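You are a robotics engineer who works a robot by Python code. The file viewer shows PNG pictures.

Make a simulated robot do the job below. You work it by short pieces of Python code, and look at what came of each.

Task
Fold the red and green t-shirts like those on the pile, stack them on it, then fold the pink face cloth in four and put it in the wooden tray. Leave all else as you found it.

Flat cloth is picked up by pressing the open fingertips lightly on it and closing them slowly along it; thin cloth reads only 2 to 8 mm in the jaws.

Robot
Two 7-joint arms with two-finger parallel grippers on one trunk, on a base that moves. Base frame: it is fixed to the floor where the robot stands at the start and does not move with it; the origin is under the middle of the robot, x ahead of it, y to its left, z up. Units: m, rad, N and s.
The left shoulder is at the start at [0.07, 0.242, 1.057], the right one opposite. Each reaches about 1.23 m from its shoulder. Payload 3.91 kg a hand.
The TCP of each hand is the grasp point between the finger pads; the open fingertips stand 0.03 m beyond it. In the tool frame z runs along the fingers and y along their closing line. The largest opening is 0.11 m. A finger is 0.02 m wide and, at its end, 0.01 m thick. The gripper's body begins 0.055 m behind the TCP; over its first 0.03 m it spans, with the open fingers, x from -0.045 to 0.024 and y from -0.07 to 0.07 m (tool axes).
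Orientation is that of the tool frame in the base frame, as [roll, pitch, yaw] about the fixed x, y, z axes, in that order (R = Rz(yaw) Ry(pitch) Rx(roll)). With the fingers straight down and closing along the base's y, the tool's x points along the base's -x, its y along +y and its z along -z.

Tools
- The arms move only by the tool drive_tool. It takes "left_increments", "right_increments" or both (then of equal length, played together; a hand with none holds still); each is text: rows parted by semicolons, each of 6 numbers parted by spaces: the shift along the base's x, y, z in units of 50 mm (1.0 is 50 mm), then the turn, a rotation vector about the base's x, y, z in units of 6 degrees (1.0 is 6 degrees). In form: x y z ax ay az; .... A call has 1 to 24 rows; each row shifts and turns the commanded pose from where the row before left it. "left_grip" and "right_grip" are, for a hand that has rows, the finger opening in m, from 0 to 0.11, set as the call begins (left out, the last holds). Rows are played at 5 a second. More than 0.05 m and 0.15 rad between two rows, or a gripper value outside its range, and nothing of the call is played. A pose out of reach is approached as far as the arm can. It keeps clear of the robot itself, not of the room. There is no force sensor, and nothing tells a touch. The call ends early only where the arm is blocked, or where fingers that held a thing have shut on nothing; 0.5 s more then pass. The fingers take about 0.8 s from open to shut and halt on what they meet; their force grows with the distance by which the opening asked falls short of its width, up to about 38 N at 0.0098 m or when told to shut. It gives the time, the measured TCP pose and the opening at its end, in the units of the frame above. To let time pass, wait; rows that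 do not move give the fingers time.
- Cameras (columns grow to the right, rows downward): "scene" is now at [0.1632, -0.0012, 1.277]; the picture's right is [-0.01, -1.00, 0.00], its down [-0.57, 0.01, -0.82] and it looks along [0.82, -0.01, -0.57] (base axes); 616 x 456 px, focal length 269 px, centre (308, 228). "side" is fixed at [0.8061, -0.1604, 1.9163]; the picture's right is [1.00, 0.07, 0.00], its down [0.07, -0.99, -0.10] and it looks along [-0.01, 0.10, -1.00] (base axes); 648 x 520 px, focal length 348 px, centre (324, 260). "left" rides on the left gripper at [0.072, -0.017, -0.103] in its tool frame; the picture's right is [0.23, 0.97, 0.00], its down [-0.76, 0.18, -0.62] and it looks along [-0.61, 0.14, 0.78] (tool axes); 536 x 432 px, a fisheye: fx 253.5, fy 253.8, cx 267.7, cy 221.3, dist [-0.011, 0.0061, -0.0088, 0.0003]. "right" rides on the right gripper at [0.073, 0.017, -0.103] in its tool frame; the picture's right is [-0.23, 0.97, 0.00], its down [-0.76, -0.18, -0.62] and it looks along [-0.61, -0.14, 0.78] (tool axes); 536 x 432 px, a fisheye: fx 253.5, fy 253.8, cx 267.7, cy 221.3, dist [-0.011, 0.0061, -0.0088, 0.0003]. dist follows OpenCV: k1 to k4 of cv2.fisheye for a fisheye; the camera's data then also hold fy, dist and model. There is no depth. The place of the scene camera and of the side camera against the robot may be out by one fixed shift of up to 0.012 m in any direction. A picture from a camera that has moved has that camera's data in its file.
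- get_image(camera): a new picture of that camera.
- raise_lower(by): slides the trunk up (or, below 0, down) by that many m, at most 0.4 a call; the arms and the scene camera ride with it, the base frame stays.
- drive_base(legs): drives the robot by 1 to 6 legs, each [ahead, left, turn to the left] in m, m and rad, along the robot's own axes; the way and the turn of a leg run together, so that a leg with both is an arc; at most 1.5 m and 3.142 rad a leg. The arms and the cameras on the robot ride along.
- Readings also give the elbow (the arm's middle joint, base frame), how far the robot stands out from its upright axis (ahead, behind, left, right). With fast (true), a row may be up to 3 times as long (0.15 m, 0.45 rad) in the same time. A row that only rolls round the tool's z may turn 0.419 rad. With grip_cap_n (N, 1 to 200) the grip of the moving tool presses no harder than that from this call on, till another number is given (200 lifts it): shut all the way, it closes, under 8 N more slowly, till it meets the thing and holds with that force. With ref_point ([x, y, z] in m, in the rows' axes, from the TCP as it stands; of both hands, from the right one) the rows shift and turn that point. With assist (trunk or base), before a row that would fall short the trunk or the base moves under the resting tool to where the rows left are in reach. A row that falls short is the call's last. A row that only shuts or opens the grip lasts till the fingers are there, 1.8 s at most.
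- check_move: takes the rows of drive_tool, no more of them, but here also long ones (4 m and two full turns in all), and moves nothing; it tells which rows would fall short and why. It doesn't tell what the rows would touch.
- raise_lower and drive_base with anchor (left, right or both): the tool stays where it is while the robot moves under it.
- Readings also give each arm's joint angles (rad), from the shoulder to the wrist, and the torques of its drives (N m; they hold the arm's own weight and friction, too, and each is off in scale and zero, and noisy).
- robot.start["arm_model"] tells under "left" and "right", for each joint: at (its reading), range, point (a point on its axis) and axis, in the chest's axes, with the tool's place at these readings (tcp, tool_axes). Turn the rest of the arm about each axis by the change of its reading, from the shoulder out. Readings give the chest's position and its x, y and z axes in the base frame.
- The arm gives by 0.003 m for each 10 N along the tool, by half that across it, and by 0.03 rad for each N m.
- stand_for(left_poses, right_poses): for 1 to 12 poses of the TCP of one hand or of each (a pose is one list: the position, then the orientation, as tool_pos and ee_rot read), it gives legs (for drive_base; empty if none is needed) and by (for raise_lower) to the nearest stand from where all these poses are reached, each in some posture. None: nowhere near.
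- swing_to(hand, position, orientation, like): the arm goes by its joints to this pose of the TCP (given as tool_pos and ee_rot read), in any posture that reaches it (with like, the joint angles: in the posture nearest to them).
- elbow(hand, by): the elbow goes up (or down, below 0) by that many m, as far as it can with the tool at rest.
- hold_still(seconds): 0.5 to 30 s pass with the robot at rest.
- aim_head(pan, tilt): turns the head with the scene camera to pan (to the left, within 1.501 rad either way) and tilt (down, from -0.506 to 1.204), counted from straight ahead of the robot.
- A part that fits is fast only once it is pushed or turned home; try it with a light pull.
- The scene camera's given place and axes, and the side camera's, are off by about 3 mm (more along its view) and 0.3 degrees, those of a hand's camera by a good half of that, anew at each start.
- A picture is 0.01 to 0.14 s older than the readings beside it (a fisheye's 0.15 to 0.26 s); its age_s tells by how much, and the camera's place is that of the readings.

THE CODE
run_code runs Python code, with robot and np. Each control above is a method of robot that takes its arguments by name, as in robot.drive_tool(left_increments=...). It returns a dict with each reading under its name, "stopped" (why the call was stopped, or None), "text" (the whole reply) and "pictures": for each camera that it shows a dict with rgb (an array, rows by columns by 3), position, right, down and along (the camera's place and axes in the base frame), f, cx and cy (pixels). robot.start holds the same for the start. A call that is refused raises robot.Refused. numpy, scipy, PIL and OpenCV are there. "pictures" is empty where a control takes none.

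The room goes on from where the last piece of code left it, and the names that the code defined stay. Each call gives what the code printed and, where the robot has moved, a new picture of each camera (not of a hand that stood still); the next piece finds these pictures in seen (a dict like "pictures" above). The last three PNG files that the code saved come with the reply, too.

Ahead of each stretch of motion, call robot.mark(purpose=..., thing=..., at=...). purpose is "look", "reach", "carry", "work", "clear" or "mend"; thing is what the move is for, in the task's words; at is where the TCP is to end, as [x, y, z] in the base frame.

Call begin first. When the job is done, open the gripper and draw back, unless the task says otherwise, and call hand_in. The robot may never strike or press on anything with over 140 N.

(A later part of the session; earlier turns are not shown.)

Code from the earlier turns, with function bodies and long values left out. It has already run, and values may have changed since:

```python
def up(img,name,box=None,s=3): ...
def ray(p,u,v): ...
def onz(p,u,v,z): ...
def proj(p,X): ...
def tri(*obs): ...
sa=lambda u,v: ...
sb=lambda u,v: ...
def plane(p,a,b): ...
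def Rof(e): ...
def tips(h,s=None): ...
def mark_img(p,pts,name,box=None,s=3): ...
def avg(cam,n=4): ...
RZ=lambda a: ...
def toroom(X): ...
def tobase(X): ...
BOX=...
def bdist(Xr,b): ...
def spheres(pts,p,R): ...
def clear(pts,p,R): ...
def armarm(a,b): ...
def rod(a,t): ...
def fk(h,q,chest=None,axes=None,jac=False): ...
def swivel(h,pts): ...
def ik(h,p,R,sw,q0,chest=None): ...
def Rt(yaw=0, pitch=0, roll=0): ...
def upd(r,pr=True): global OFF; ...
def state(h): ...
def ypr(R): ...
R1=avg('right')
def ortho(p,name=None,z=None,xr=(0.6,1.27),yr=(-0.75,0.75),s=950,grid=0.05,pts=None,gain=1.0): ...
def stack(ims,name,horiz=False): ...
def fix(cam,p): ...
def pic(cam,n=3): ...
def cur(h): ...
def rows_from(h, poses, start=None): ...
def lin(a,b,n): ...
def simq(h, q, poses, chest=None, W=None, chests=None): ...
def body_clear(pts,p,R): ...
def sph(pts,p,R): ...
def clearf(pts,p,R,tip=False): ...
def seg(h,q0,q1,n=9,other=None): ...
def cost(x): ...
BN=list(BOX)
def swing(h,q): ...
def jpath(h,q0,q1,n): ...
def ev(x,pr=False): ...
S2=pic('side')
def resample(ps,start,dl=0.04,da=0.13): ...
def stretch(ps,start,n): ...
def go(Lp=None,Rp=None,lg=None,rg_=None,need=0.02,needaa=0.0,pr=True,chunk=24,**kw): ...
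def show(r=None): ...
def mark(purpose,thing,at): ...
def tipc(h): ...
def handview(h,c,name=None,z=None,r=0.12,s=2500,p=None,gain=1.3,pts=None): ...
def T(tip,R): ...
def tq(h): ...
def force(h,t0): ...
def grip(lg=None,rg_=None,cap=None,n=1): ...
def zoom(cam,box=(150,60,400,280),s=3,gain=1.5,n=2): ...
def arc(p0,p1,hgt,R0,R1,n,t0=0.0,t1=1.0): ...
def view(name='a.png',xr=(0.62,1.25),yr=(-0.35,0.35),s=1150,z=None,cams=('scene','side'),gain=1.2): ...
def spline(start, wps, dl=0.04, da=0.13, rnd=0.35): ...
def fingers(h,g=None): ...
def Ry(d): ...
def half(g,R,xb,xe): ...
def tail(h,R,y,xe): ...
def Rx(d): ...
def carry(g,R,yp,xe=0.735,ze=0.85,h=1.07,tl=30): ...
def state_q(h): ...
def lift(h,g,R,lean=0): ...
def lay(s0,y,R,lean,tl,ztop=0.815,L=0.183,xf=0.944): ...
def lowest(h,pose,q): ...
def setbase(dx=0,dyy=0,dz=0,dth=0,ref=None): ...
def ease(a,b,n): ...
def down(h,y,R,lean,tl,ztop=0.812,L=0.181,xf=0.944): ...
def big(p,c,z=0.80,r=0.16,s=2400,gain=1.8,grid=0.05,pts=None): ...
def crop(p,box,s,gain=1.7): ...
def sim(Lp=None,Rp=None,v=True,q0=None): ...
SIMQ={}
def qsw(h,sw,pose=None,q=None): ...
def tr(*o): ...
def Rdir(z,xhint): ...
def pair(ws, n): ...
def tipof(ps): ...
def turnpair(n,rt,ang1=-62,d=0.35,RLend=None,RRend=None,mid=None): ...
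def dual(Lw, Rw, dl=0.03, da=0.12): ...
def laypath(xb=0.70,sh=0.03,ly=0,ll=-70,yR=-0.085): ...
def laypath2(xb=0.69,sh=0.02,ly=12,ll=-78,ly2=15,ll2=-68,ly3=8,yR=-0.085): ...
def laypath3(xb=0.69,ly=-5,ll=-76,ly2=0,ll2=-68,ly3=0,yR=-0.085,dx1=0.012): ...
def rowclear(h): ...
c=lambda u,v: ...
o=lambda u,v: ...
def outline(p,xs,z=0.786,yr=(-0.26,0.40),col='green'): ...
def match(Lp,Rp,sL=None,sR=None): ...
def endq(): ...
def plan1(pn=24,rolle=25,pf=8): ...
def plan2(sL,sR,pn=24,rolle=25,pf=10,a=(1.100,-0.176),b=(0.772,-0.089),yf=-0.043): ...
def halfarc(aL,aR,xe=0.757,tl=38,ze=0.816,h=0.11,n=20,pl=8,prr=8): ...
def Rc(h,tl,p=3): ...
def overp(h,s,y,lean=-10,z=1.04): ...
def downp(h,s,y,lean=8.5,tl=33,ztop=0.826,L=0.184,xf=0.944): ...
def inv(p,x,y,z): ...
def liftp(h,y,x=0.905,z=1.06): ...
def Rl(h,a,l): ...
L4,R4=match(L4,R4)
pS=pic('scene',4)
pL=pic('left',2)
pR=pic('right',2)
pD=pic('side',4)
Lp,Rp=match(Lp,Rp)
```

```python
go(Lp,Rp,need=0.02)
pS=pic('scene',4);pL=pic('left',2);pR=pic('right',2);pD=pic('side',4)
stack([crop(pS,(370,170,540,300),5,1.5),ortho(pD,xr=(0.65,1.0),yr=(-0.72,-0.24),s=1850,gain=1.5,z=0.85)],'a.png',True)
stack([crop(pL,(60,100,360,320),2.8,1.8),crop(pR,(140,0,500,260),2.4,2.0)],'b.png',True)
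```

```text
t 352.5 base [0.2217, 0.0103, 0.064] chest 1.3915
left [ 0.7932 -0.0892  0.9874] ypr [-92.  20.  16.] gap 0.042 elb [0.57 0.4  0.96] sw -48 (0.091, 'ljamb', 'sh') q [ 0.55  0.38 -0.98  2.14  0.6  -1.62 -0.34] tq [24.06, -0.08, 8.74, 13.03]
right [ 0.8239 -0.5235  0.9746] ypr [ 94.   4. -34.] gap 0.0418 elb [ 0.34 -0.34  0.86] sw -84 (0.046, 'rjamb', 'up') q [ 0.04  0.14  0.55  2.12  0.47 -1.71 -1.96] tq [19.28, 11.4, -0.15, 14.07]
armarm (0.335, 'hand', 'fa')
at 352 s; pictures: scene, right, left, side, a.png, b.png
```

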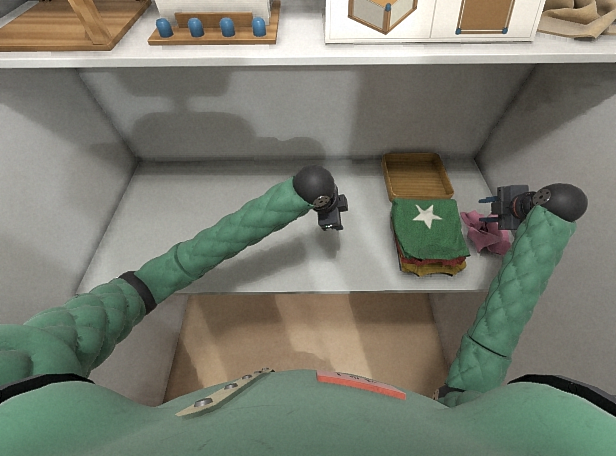

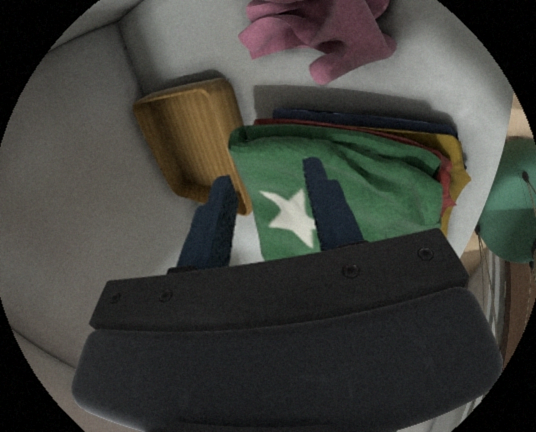

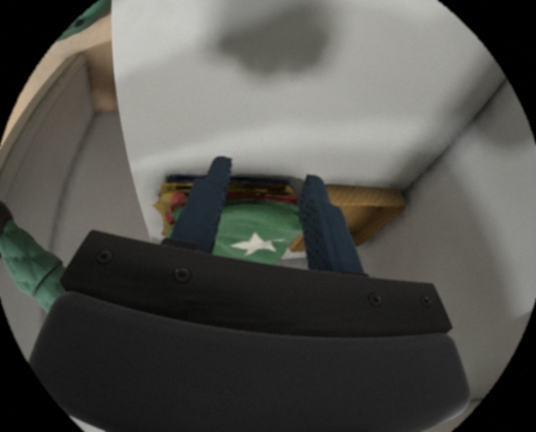

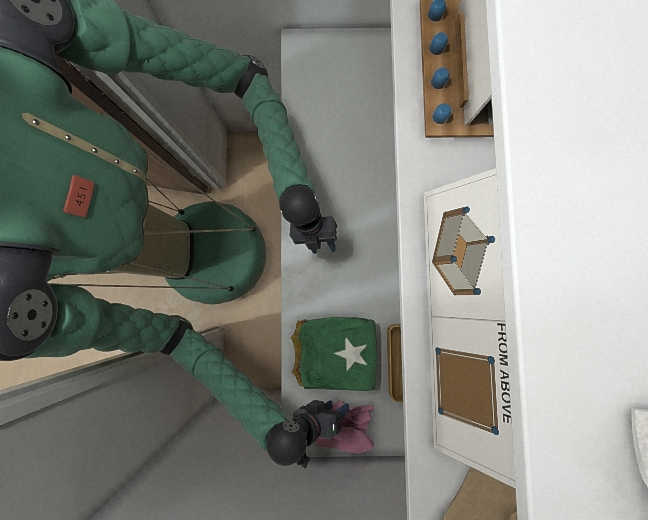

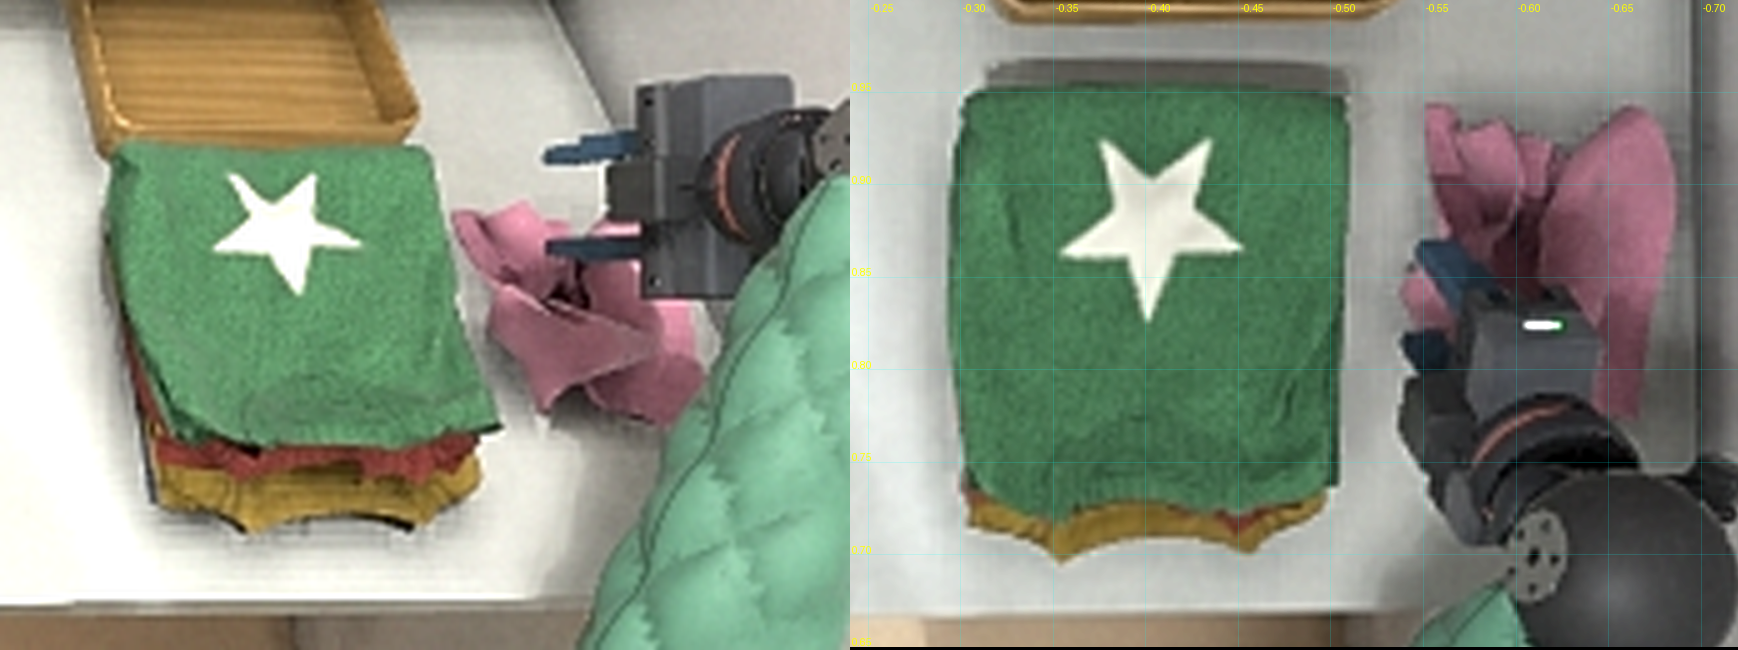

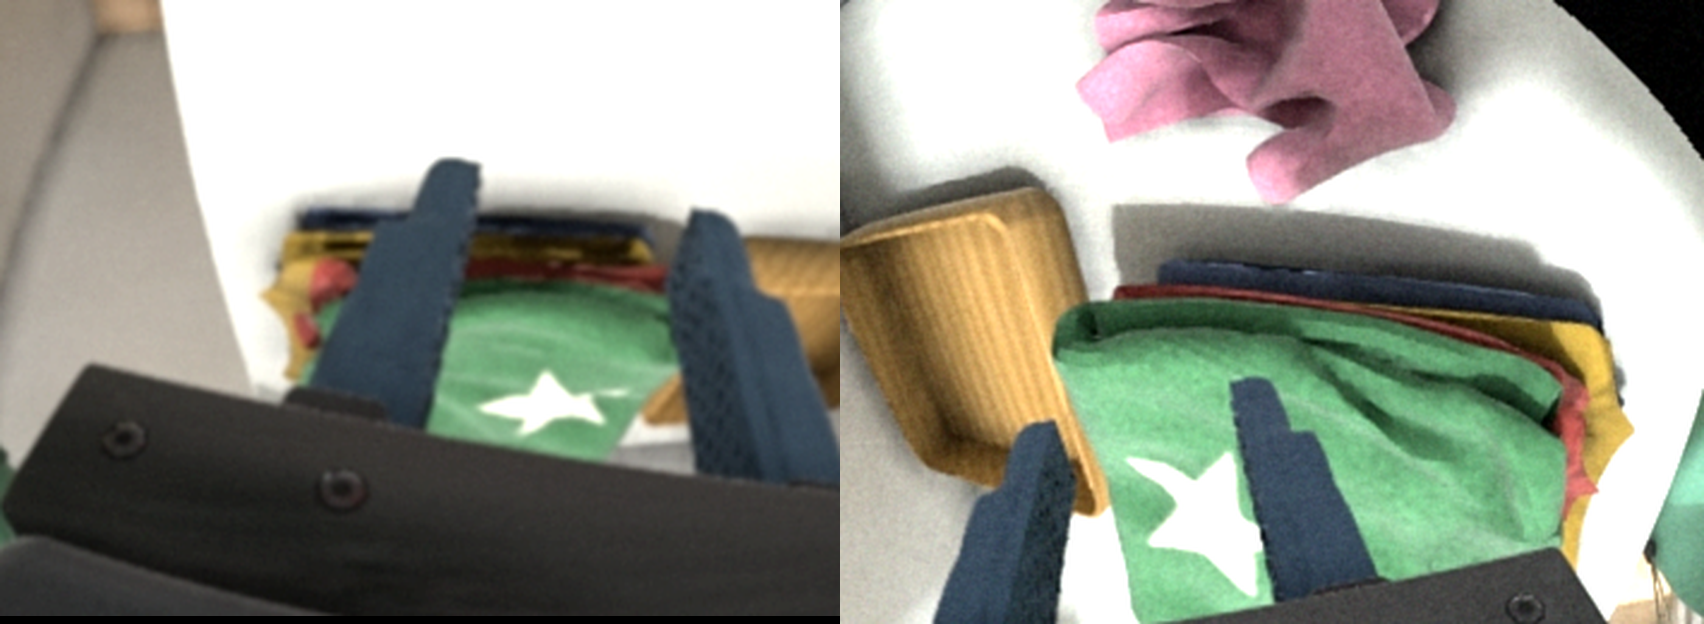

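```python
S_=lambda u,v:(pS,370+u/5,170+v/5)
D_=lambda u,v:(pD,*inv(pD,1.0-v/1850,-0.24-(u-850)/1850,0.85))
for a_,b_ in(((301,295),(1147,323)),((212,249),(1059,253)),((362,244),(1244,246)),((230,174),(1100,139)),((316,174),(1211,139)),((500,429),(1338,487))):
    print(tr(S_(*a_),D_(*b_)))
stack([crop(pS,(450,200,525,265),10,1.5),crop(pR,(230,0,410,100),5,2.0)],'a.png',True)
print([k for k in seen])
```

```text
(array([ 0.824, -0.399,  0.866]), [0.0014, 0.0014])
(array([ 0.862, -0.352,  0.863]), [0.0009, 0.0009])
(array([ 0.866, -0.451,  0.863]), [0.0009, 0.0009])
(array([ 0.922, -0.375,  0.867]), [0.0022, 0.0022])
(array([ 0.922, -0.433,  0.866]), [0.0017, 0.0017])
(array([ 0.736, -0.504,  0.851]), [0.0007, 0.0007])
['scene', 'right', 'left', 'side']
at 352 s; pictures: a.png
```

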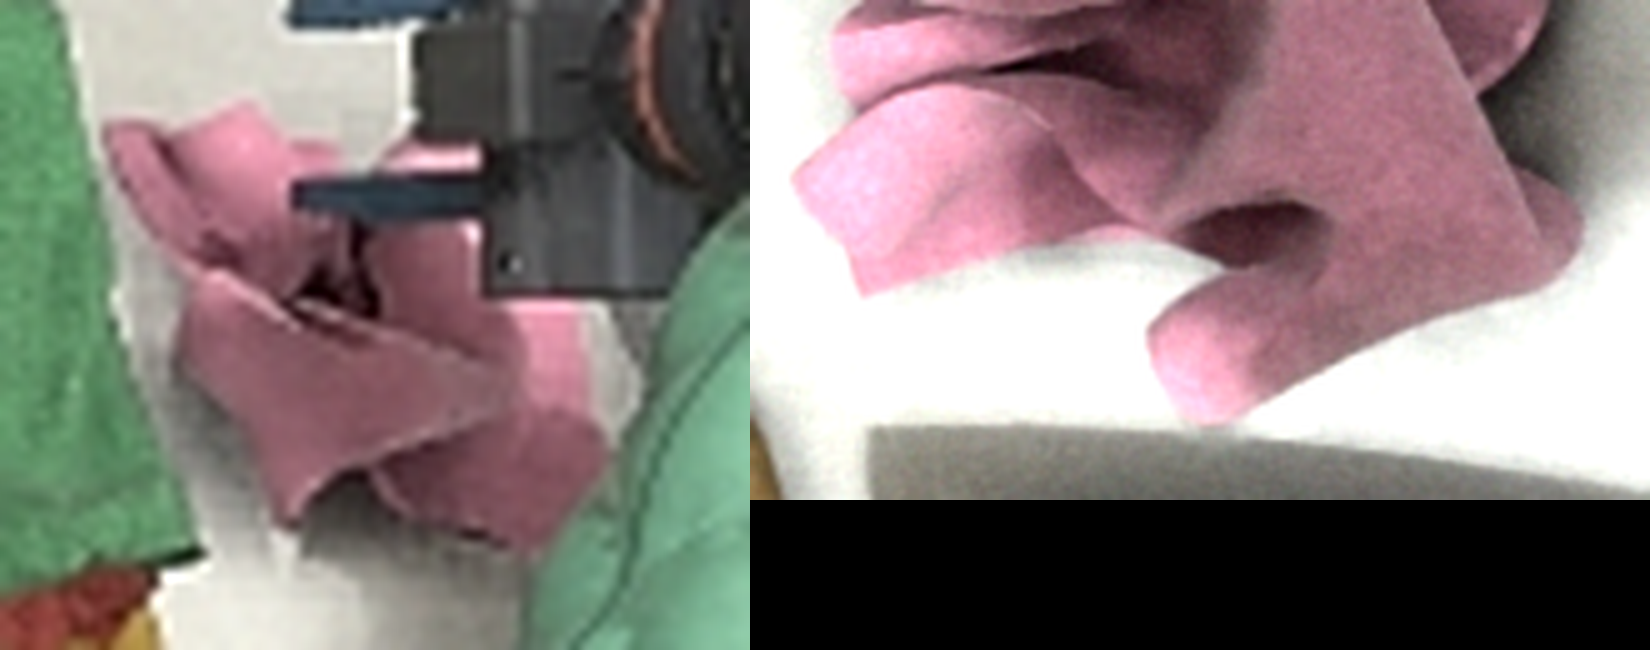

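```python
BOX['pile']=([0.69,-0.515,0.7],[0.96,-0.29,0.872]);BLO=np.array([BOX[k][0] for k in BN],float);BHI=np.array([BOX[k][1] for k in BN],float)
P_={k:v for k,v in list(globals().items()) if isinstance(v,dict) and 'rgb' in v}
for k,v in P_.items(): print(k,v['rgb'].shape,toroom(v['position']).round(2))
print(robot.start['pictures'].keys())
s0=robot.start['pictures']['side']
stack([crop(s0,(305,392,385,462),10,1.7),crop(pD,(305,392,385,462),10,1.7)],'a.png',True)
```

```text
C (456, 616, 3) [ 0.16 -0.01  1.28]
Rr (432, 536, 3) [ 0.59 -0.56  1.05]
S0 (520, 648, 3) [ 0.79 -0.21  1.92]
L1 (432, 536, 3) [1.03 0.01 1.05]
R1 (432, 536, 3) [ 0.85 -0.53  1.05]
C1 (456, 616, 3) [ 0.38 -0.01  1.28]
S1 (520, 648, 3) [ 0.79 -0.21  1.92]
C2 (456, 616, 3) [ 0.36 -0.01  1.58]
S2 (520, 648, 3) [ 0.8  -0.23  1.92]
S3 (520, 648, 3) [ 0.8  -0.23  1.92]
Cn (456, 616, 3) [ 0.36 -0.01  1.58]
Ln (432, 536, 3) [0.7  0.31 1.46]
Rn (432, 536, 3) [ 0.73 -0.08  0.99]
Sn (520, 648, 3) [ 0.8  -0.23  1.92]
pS (456, 616, 3) [ 0.36 -0.01  1.58]
pL (432, 536, 3) [0.75 0.01 1.05]
pR (432, 536, 3) [ 0.76 -0.61  1.05]
pS0 (456, 616, 3) [ 0.36 -0.01  1.58]
pL0 (432, 536, 3) [0.99 0.37 1.01]
pR0 (432, 536, 3) [ 1.05 -0.23  1.01]
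pD (520, 648, 3) [ 0.8  -0.23  1.92]
dict_keys(['scene', 'right', 'left', 'side'])
at 352 s; pictures: a.png
```

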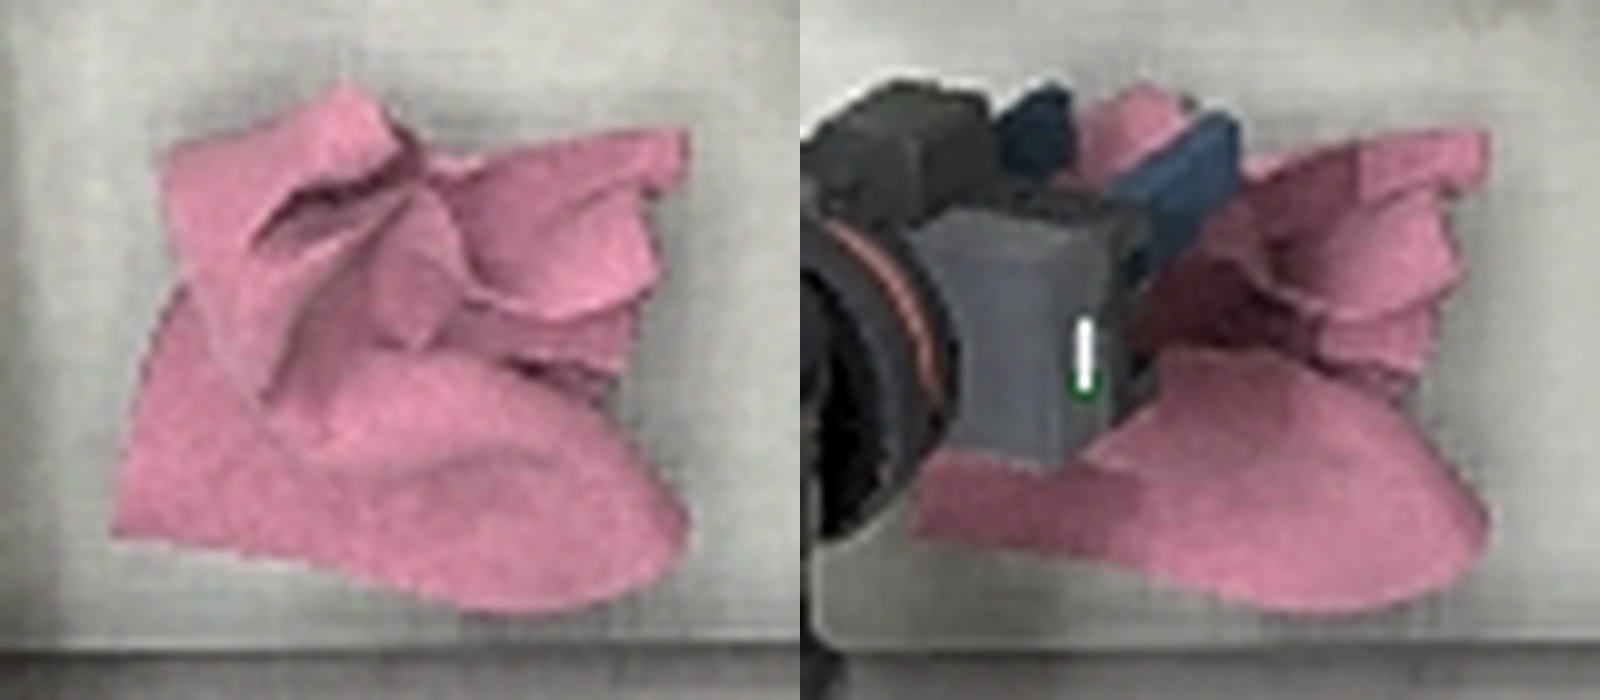

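```python
def pinkbox(p,m=0.03):
    X=tobase(np.array([[x,y,z] for x in(0.76,0.96) for y in(-0.53,-0.71) for z in(0.783,0.85)]));uv=proj(p,X)
    lo=np.maximum(uv.min(0),0);hi=np.minimum(uv.max(0),[p['rgb'].shape[1],p['rgb'].shape[0]]);return tuple(int(v) for v in(*lo,*hi))
ims=[];BX={}
for k in('C','Rr','R1','C1','C2','Cn'):
    p=globals()[k];b=pinkbox(p)
    if b[2]-b[0]>10 and b[3]-b[1]>10:
        s=min(560/(b[2]-b[0]),560/(b[3]-b[1]));ims.append(crop(p,b,s,1.7));BX[k]=(b,s);print(k,b,round(s,2))
stack(ims[:3],'a.png',True);stack(ims[3:],'b.png',True)
```

```text
C (433, 189, 531, 242) 5.71
Rr (189, 179, 355, 328) 3.37
R1 (57, 0, 296, 212) 2.34
C1 (488, 233, 616, 311) 4.38
C2 (448, 199, 535, 259) 6.44
Cn (447, 199, 534, 259) 6.44
at 352 s; pictures: a.png, b.png
```

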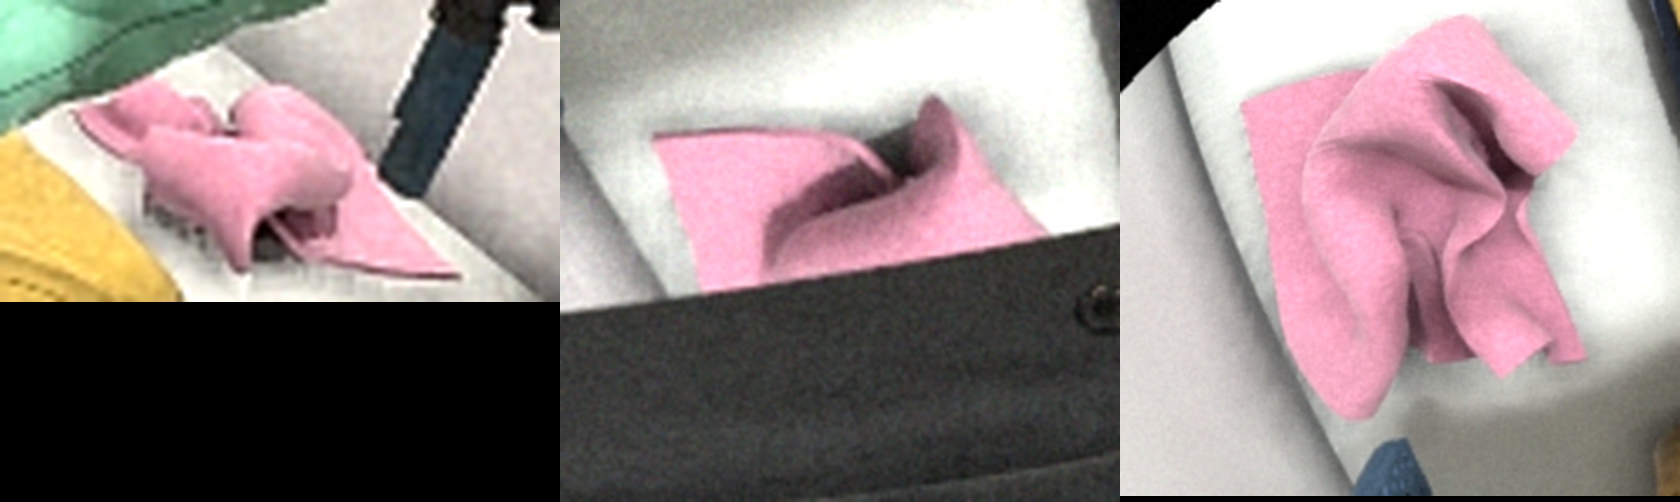

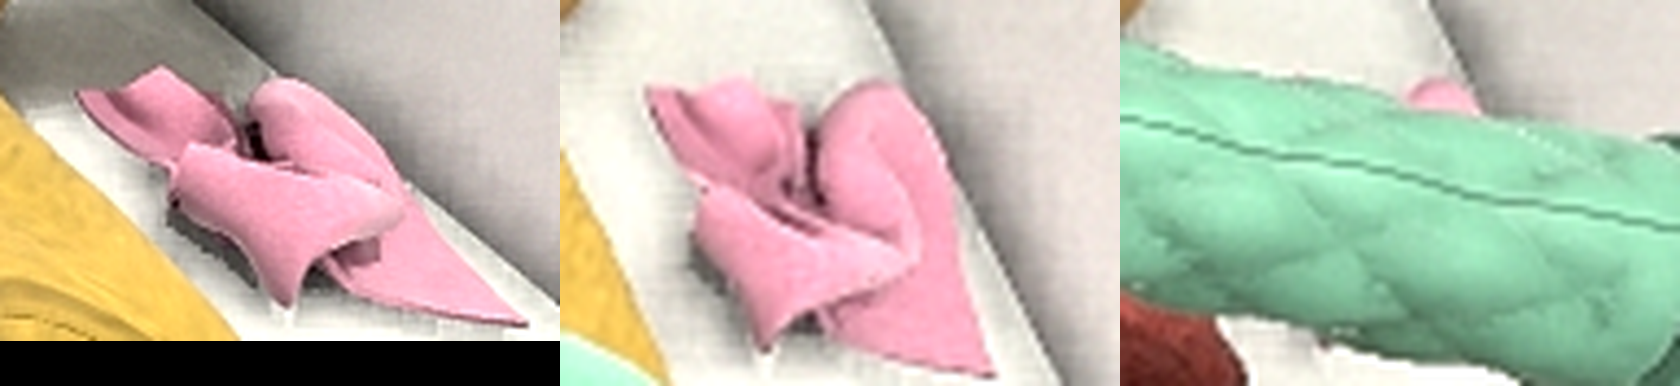

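```python
crop(R1,(95,0,270,190),5.5,1.5).save('a.png')
stack([ortho(p,xr=(0.72,1.0),yr=(-0.74,-0.49),s=2800,gain=1.6,z=0.787,grid=0.02) for p in(R1,S2)],'b.png',True)
```

```text
at 352 s; pictures: a.png, b.png
```

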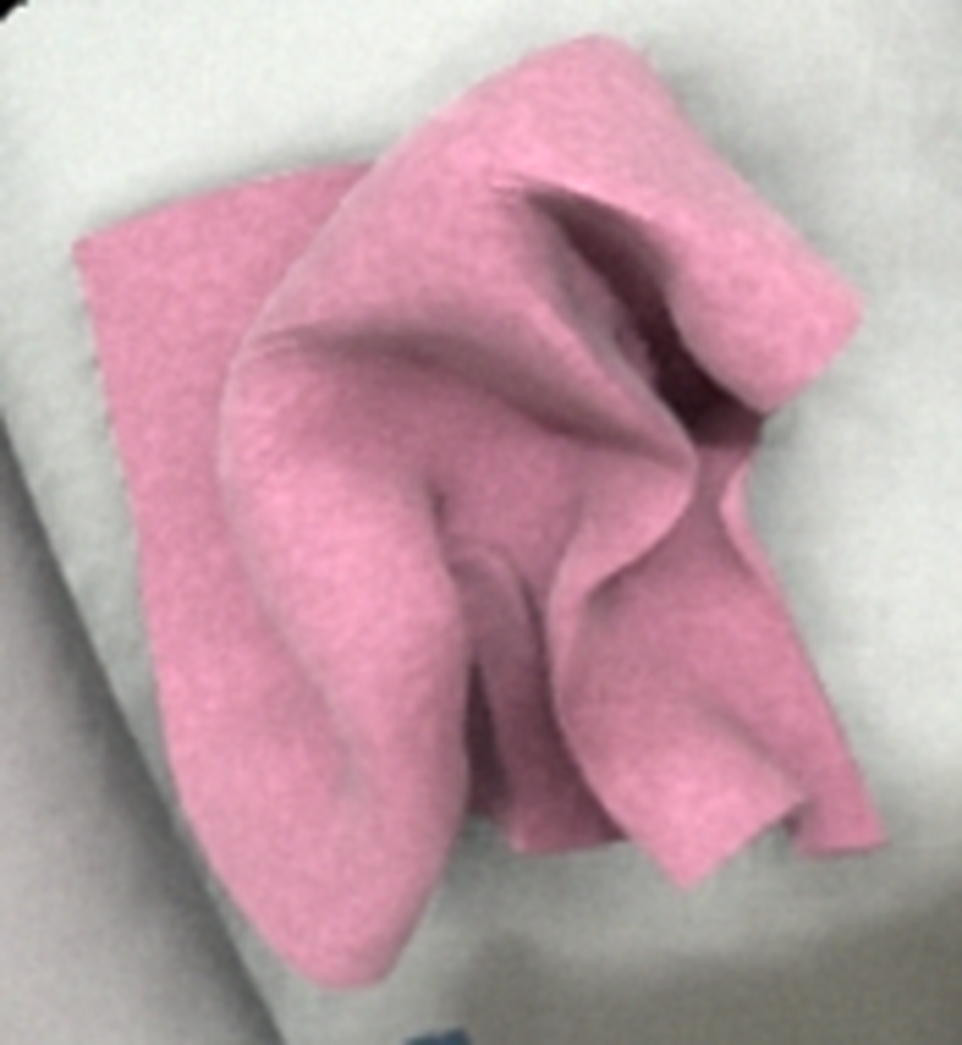

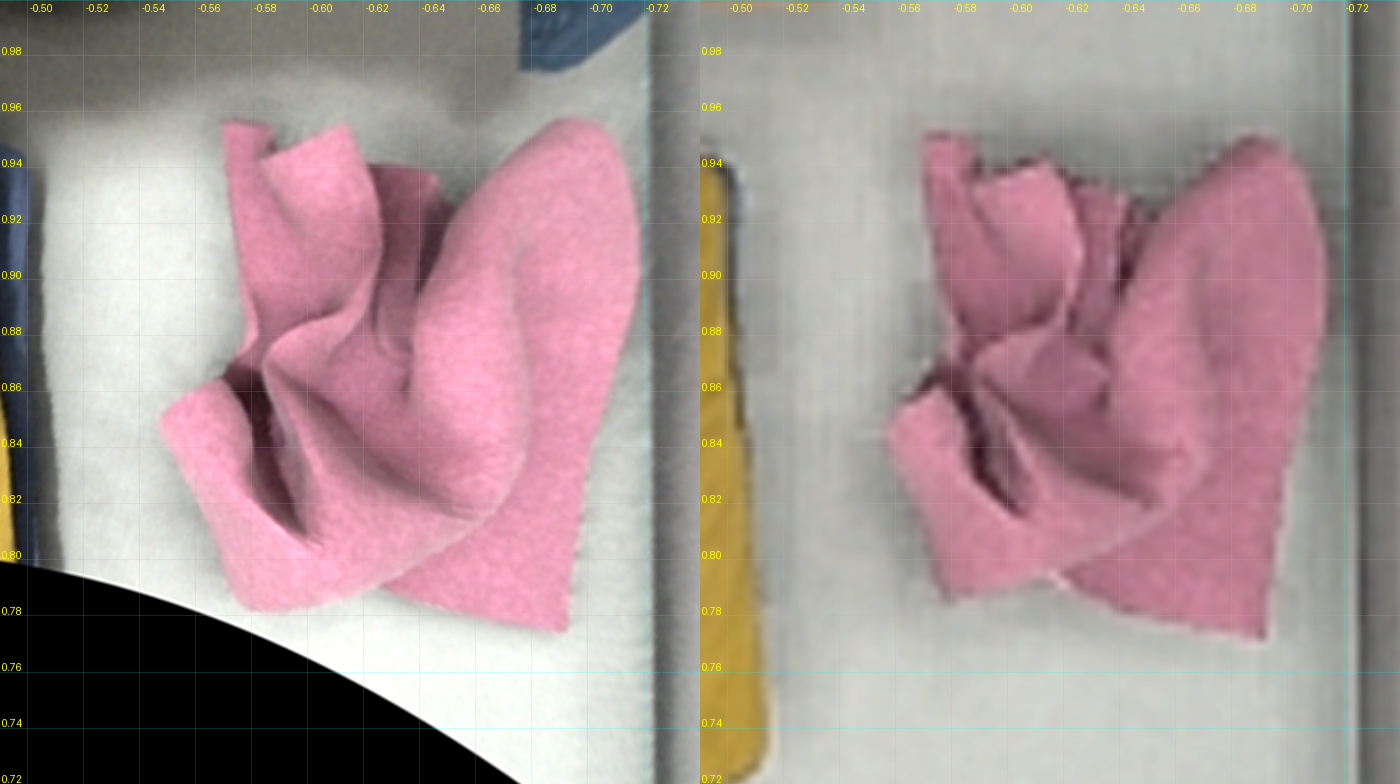

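```python
B_=np.array([0.938,-0.577,0.7825])
for tl,ln in((5,0),(5,4),(10,0),(10,-4)):
    RP=Rx(ln)@Ry(tl)@Rt(90,0)
    Rp=spline(cur('right'),[T(B_+[-0.02,0.005,0.125],Rx(ln)@Ry(tl+8)@Rt(90,0)),T(B_+[0,0,0.075],RP),T(B_+[0,0,0.045],RP)],dl=0.025)
    print(tl,ln);sim(None,Rp+lin(Rp[-1],T(B_,RP),3));print([round(float(k[0][5]),2) for k in SIMQ['right']],rowclear('right'))
```

```text
5 0
right n 11 clear (0.004, 'tray', 'hand', 10) body 0.11 err 0.000 lim q6 0.10 q [ 0.25  0.29  0.31  1.53  0.22 -1.78 -1.89] elb [ 0.45 -0.42  0.9 ] sw -78
armarm (0.335, 'hand', 'fa', 0)
[-1.77, -1.81, -1.85, -1.88, -1.9, -1.91, -1.9, -1.86, -1.83, -1.8, -1.78] [0.053, 0.053, 0.045, 0.038, 0.032, 0.029, 0.027, 0.027, 0.027, 0.017, 0.004]
5 4
right n 11 clear (0.009, 'tray', 'hand', 10) body 0.11 err 0.000 lim q6 0.08 q [ 0.26  0.29  0.34  1.51  0.28 -1.8  -1.9 ] elb [ 0.45 -0.42  0.9 ] sw -78
armarm (0.336, 'hand', 'fa', 0)
[-1.77, -1.82, -1.86, -1.9, -1.92, -1.93, -1.92, -1.88, -1.85, -1.82, -1.8] [0.054, 0.049, 0.039, 0.03, 0.022, 0.019, 0.017, 0.017, 0.017, 0.017, 0.009]
10 0
right n 11 clear (0.011, 'tray', 'hand', 10) body 0.11 err 0.000 lim q6 0.17 q [ 0.22  0.27  0.34  1.57  0.23 -1.71 -1.9 ] elb [ 0.44 -0.41  0.89] sw -79
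armarm (0.335, 'hand', 'fa', 0)
[-1.75, -1.77, -1.8, -1.82, -1.83, -1.84, -1.83, -1.79, -1.76, -1.73, -1.71] [0.052, 0.053, 0.045, 0.037, 0.031, 0.029, 0.027, 0.027, 0.027, 0.023, 0.011]
10 -4
right n 11 clear (0.008, 'tray', 'hand', 10) body 0.11 err 0.000 lim q6 0.19 q [ 0.21  0.27  0.31  1.59  0.18 -1.68 -1.89] elb [ 0.43 -0.41  0.89] sw -78
armarm (0.333, 'hand', 'fa', 1)
[-1.74, -1.76, -1.78, -1.8, -1.81, -1.82, -1.81, -1.77, -1.74, -1.71, -1.68] [0.051, 0.055, 0.051, 0.046, 0.041, 0.039, 0.037, 0.036, 0.025, 0.017, 0.008]
at 352 s; pictures: none, as the robot has not moved
```

```python
stack([ortho(p,xr=(0.95,1.27),yr=(-0.60,-0.27),s=1700,gain=1.4,z=z,grid=0.02) for p,z in((pS,0.835),(S2,0.835),(pR,0.835))],'a.png',True)
stack([crop(pS,(375,145,465,210),8,1.5),crop(pR,(125,65,260,220),4,2.0),crop(S2,(375,315,415,410),6,1.6)],'b.png',True)
```

```text
at 352 s; pictures: a.png, b.png
```

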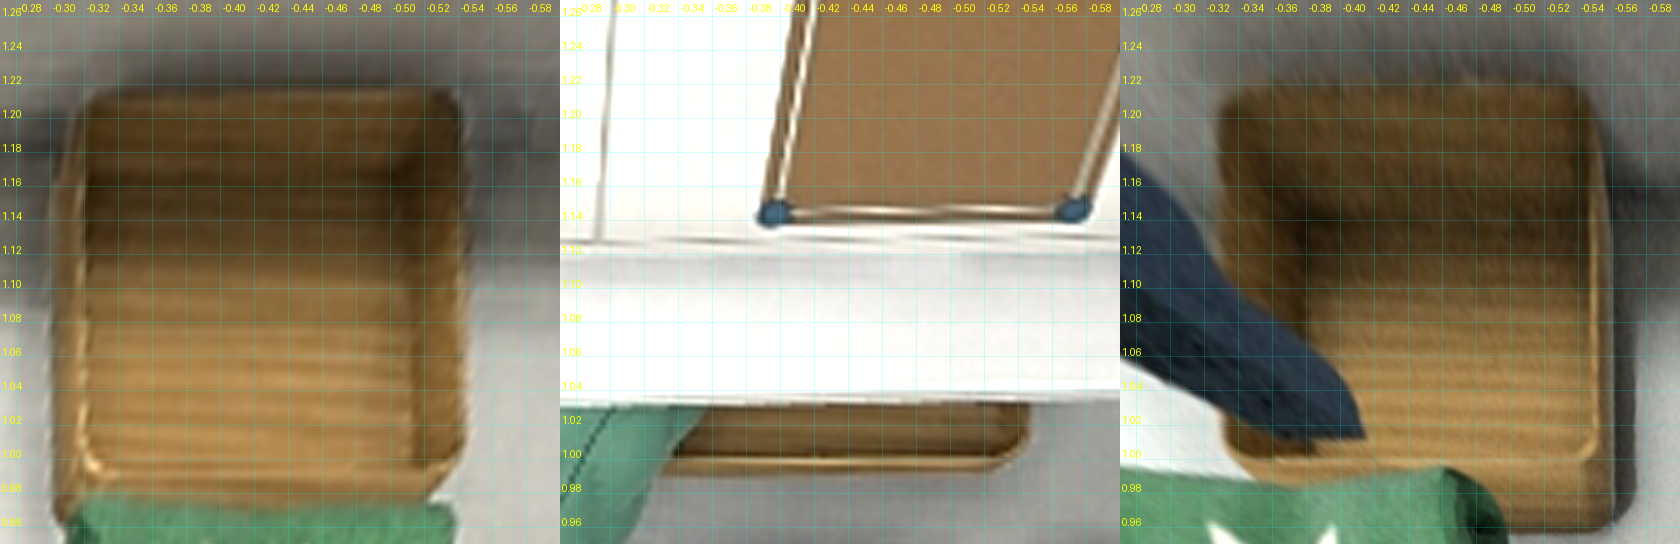

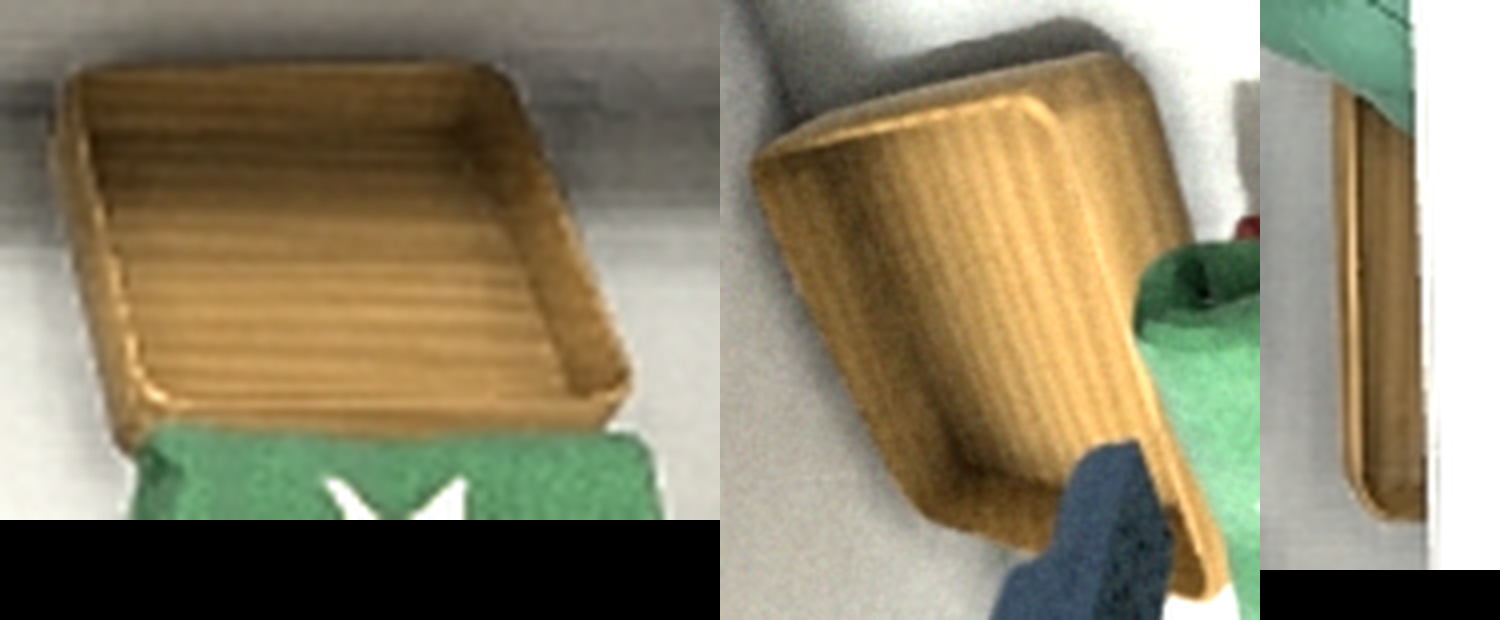

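```python
BOX['tray']=([0.992,-0.55,0.7],[1.225,-0.315,0.838]);BLO=np.array([BOX[k][0] for k in BN],float);BHI=np.array([BOX[k][1] for k in BN],float)
B_=np.array([0.936,-0.574,0.7825])
def RP(tl,ln=-3): return Rx(ln)@Ry(tl)@Rt(90,0)
Rp=spline(cur('right'),[T(B_+[-0.015,0.003,0.115],RP(22)),T(B_+[0,0,0.07],RP(16)),T(B_+[0,0,0.04],RP(10))],dl=0.025)
sim(None,Rp+lin(Rp[-1],T(B_,RP(1)),3));print([round(float(k[0][5]),2) for k in SIMQ['right']],rowclear('right'))
mark('reach','pink face cloth',T(B_,RP(1))[0])
go(None,Rp,rg_=0.03)
pR=pic('right',2)
stack([handview('right',[0.92,-0.6],p=pR,z=0.786,r=0.08,s=4400,gain=2.0,pts=fingers('right')),crop(pR,(160,10,440,230),3.2,2.0)],'a.png',True)
```

```text
right n 11 clear (0.012, 'pile', 'hand', 10) body 0.10 err 0.000 lim q6 0.18 q [ 0.27  0.28  0.28  1.51  0.14 -1.82 -1.88] elb [ 0.46 -0.41  0.9 ] sw -78
armarm (0.333, 'hand', 'fa', 1)
[-1.72, -1.73, -1.73, -1.73, -1.73, -1.73, -1.74, -1.77, -1.79, -1.81, -1.82] [0.051, 0.055, 0.051, 0.045, 0.041, 0.038, 0.038, 0.032, 0.024, 0.018, 0.012]
t 354.6 base [0.2217, 0.0103, 0.064] chest 1.392
left [ 0.7926 -0.0898  0.9876] ypr [-92.  20.  16.] gap 0.042 elb [0.57 0.41 0.96] sw -48 (0.093, 'ljamb', 'sh') q [ 0.55  0.38 -0.99  2.14  0.6  -1.62 -0.34] tq [23.13, 0.47, 8.78, 12.8]
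right [ 0.9306 -0.5724  0.8522] ypr [ 90.  -3. -10.] gap 0.0297 elb [ 0.44 -0.4   0.9 ] sw -79 (0.032, 'pile', 'hand') q [ 0.23  0.26  0.33  1.65  0.18 -1.76 -1.9 ] tq [28.81, 13.17, 0.91, 14.84]
armarm (0.332, 'hand', 'fa')
at 355 s; pictures: scene, right, side, a.png
```

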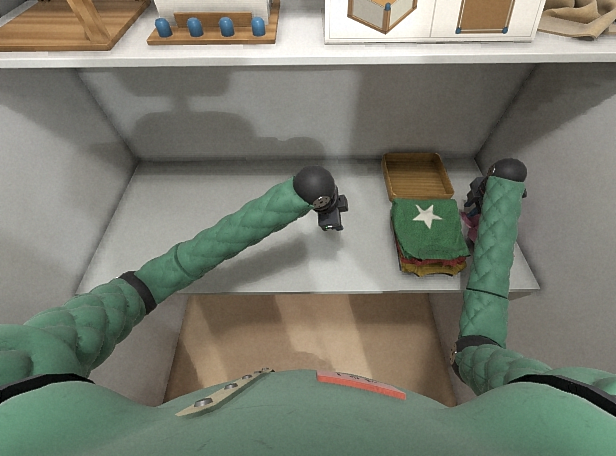

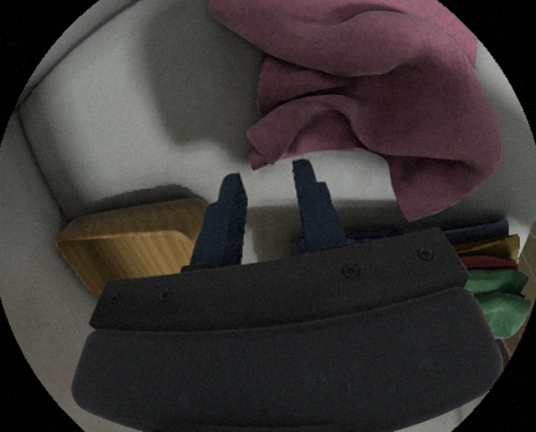

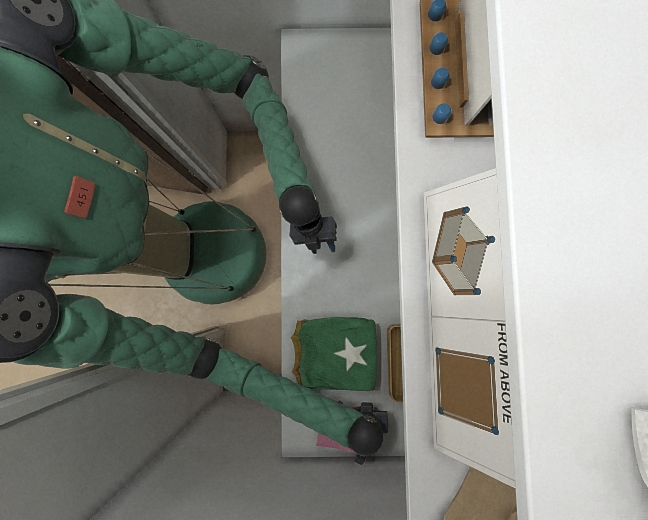

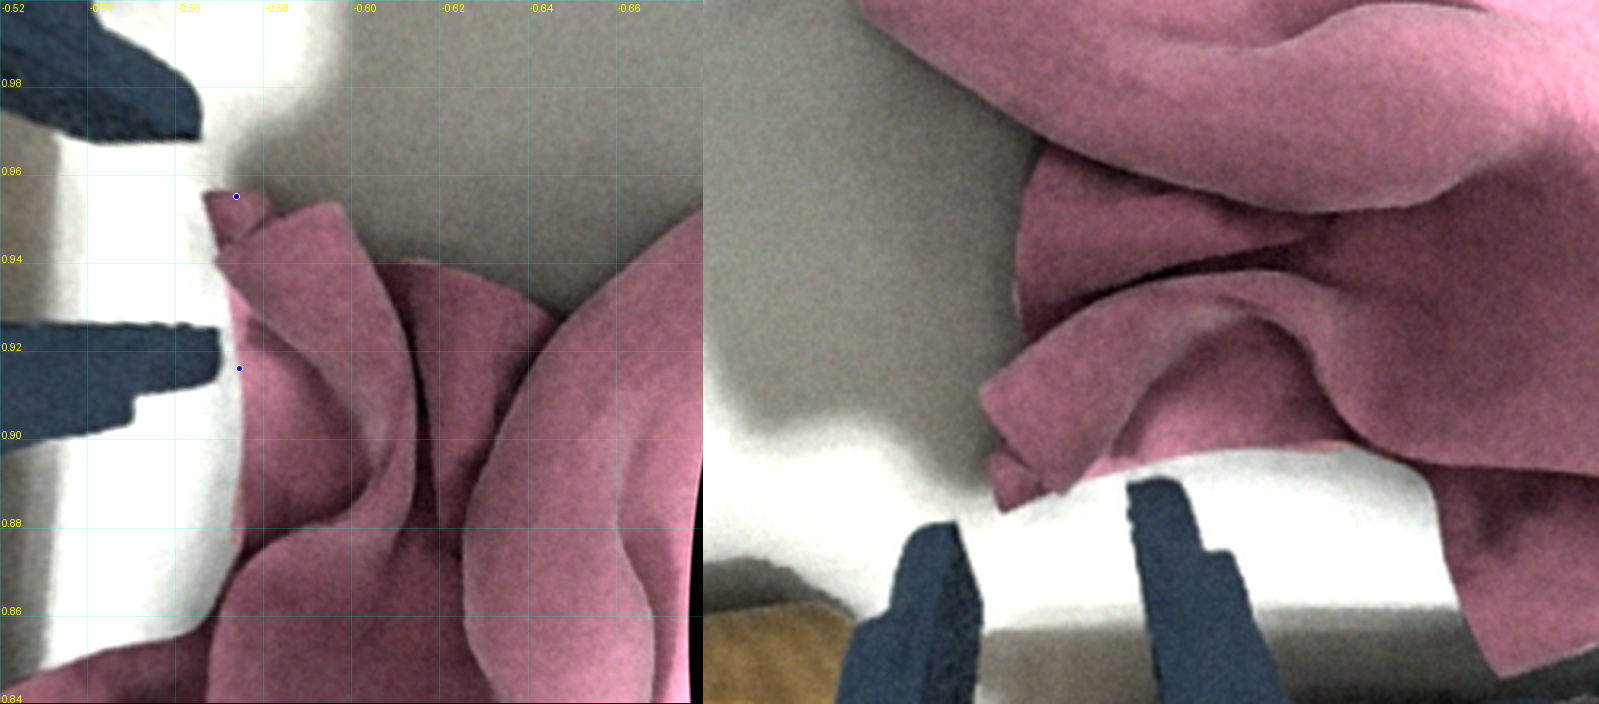

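```python
B_=np.array([0.937,-0.5738,0.7818]);RB_=RZ(np.radians(8))@RP(0.5,0)
t0R=tq('right')
Rp=ease(cur('right'),T(B_,RB_),5);sim(None,Rp)
go(None,Rp,need=0.0,pr=False);print(force('right',t0R),tipc('right'))
grip(rg_=0,cap=7);show()
pR=pic('right',2)
crop(pR,(180,50,400,230),4.5,2.2).save('a.png')
```

```text
right n 5 clear (0.016, 'pile', 'hand', 4) body 0.14 err 0.000 lim q6 0.17 q [ 0.28  0.31  0.27  1.49  0.22 -1.84 -2.  ] elb [ 0.46 -0.42  0.91] sw -76
armarm (0.334, 'hand', 'fa', 0)
[-6.9  4.1  5.4] [ 0.93683026 -0.57355049  0.78360071]
t 358.0 gaps 0.042 0.0059 None
t 358.0 base [0.2217, 0.0103, 0.064] chest 1.392
left [ 0.7929 -0.0898  0.9874] ypr [-92.  20.  16.] gap 0.042 elb [0.57 0.4  0.96] sw -48 (0.092, 'ljamb', 'sh') q [ 0.55  0.38 -0.99  2.14  0.6  -1.62 -0.34] tq [23.09, 0.65, 9.05, 13.1]
right [ 0.9367 -0.5742  0.8136] ypr [98.  0. -0.] gap 0.0059 elb [ 0.46 -0.43  0.91] sw -76 (0.017, 'pile', 'hand') q [ 0.27  0.31  0.27  1.5   0.23 -1.83 -2.  ] tq [28.2, 14.47, 1.28, 12.71]
armarm (0.344, 'hand', 'up')
at 358 s; pictures: scene, right, side, a.png
```

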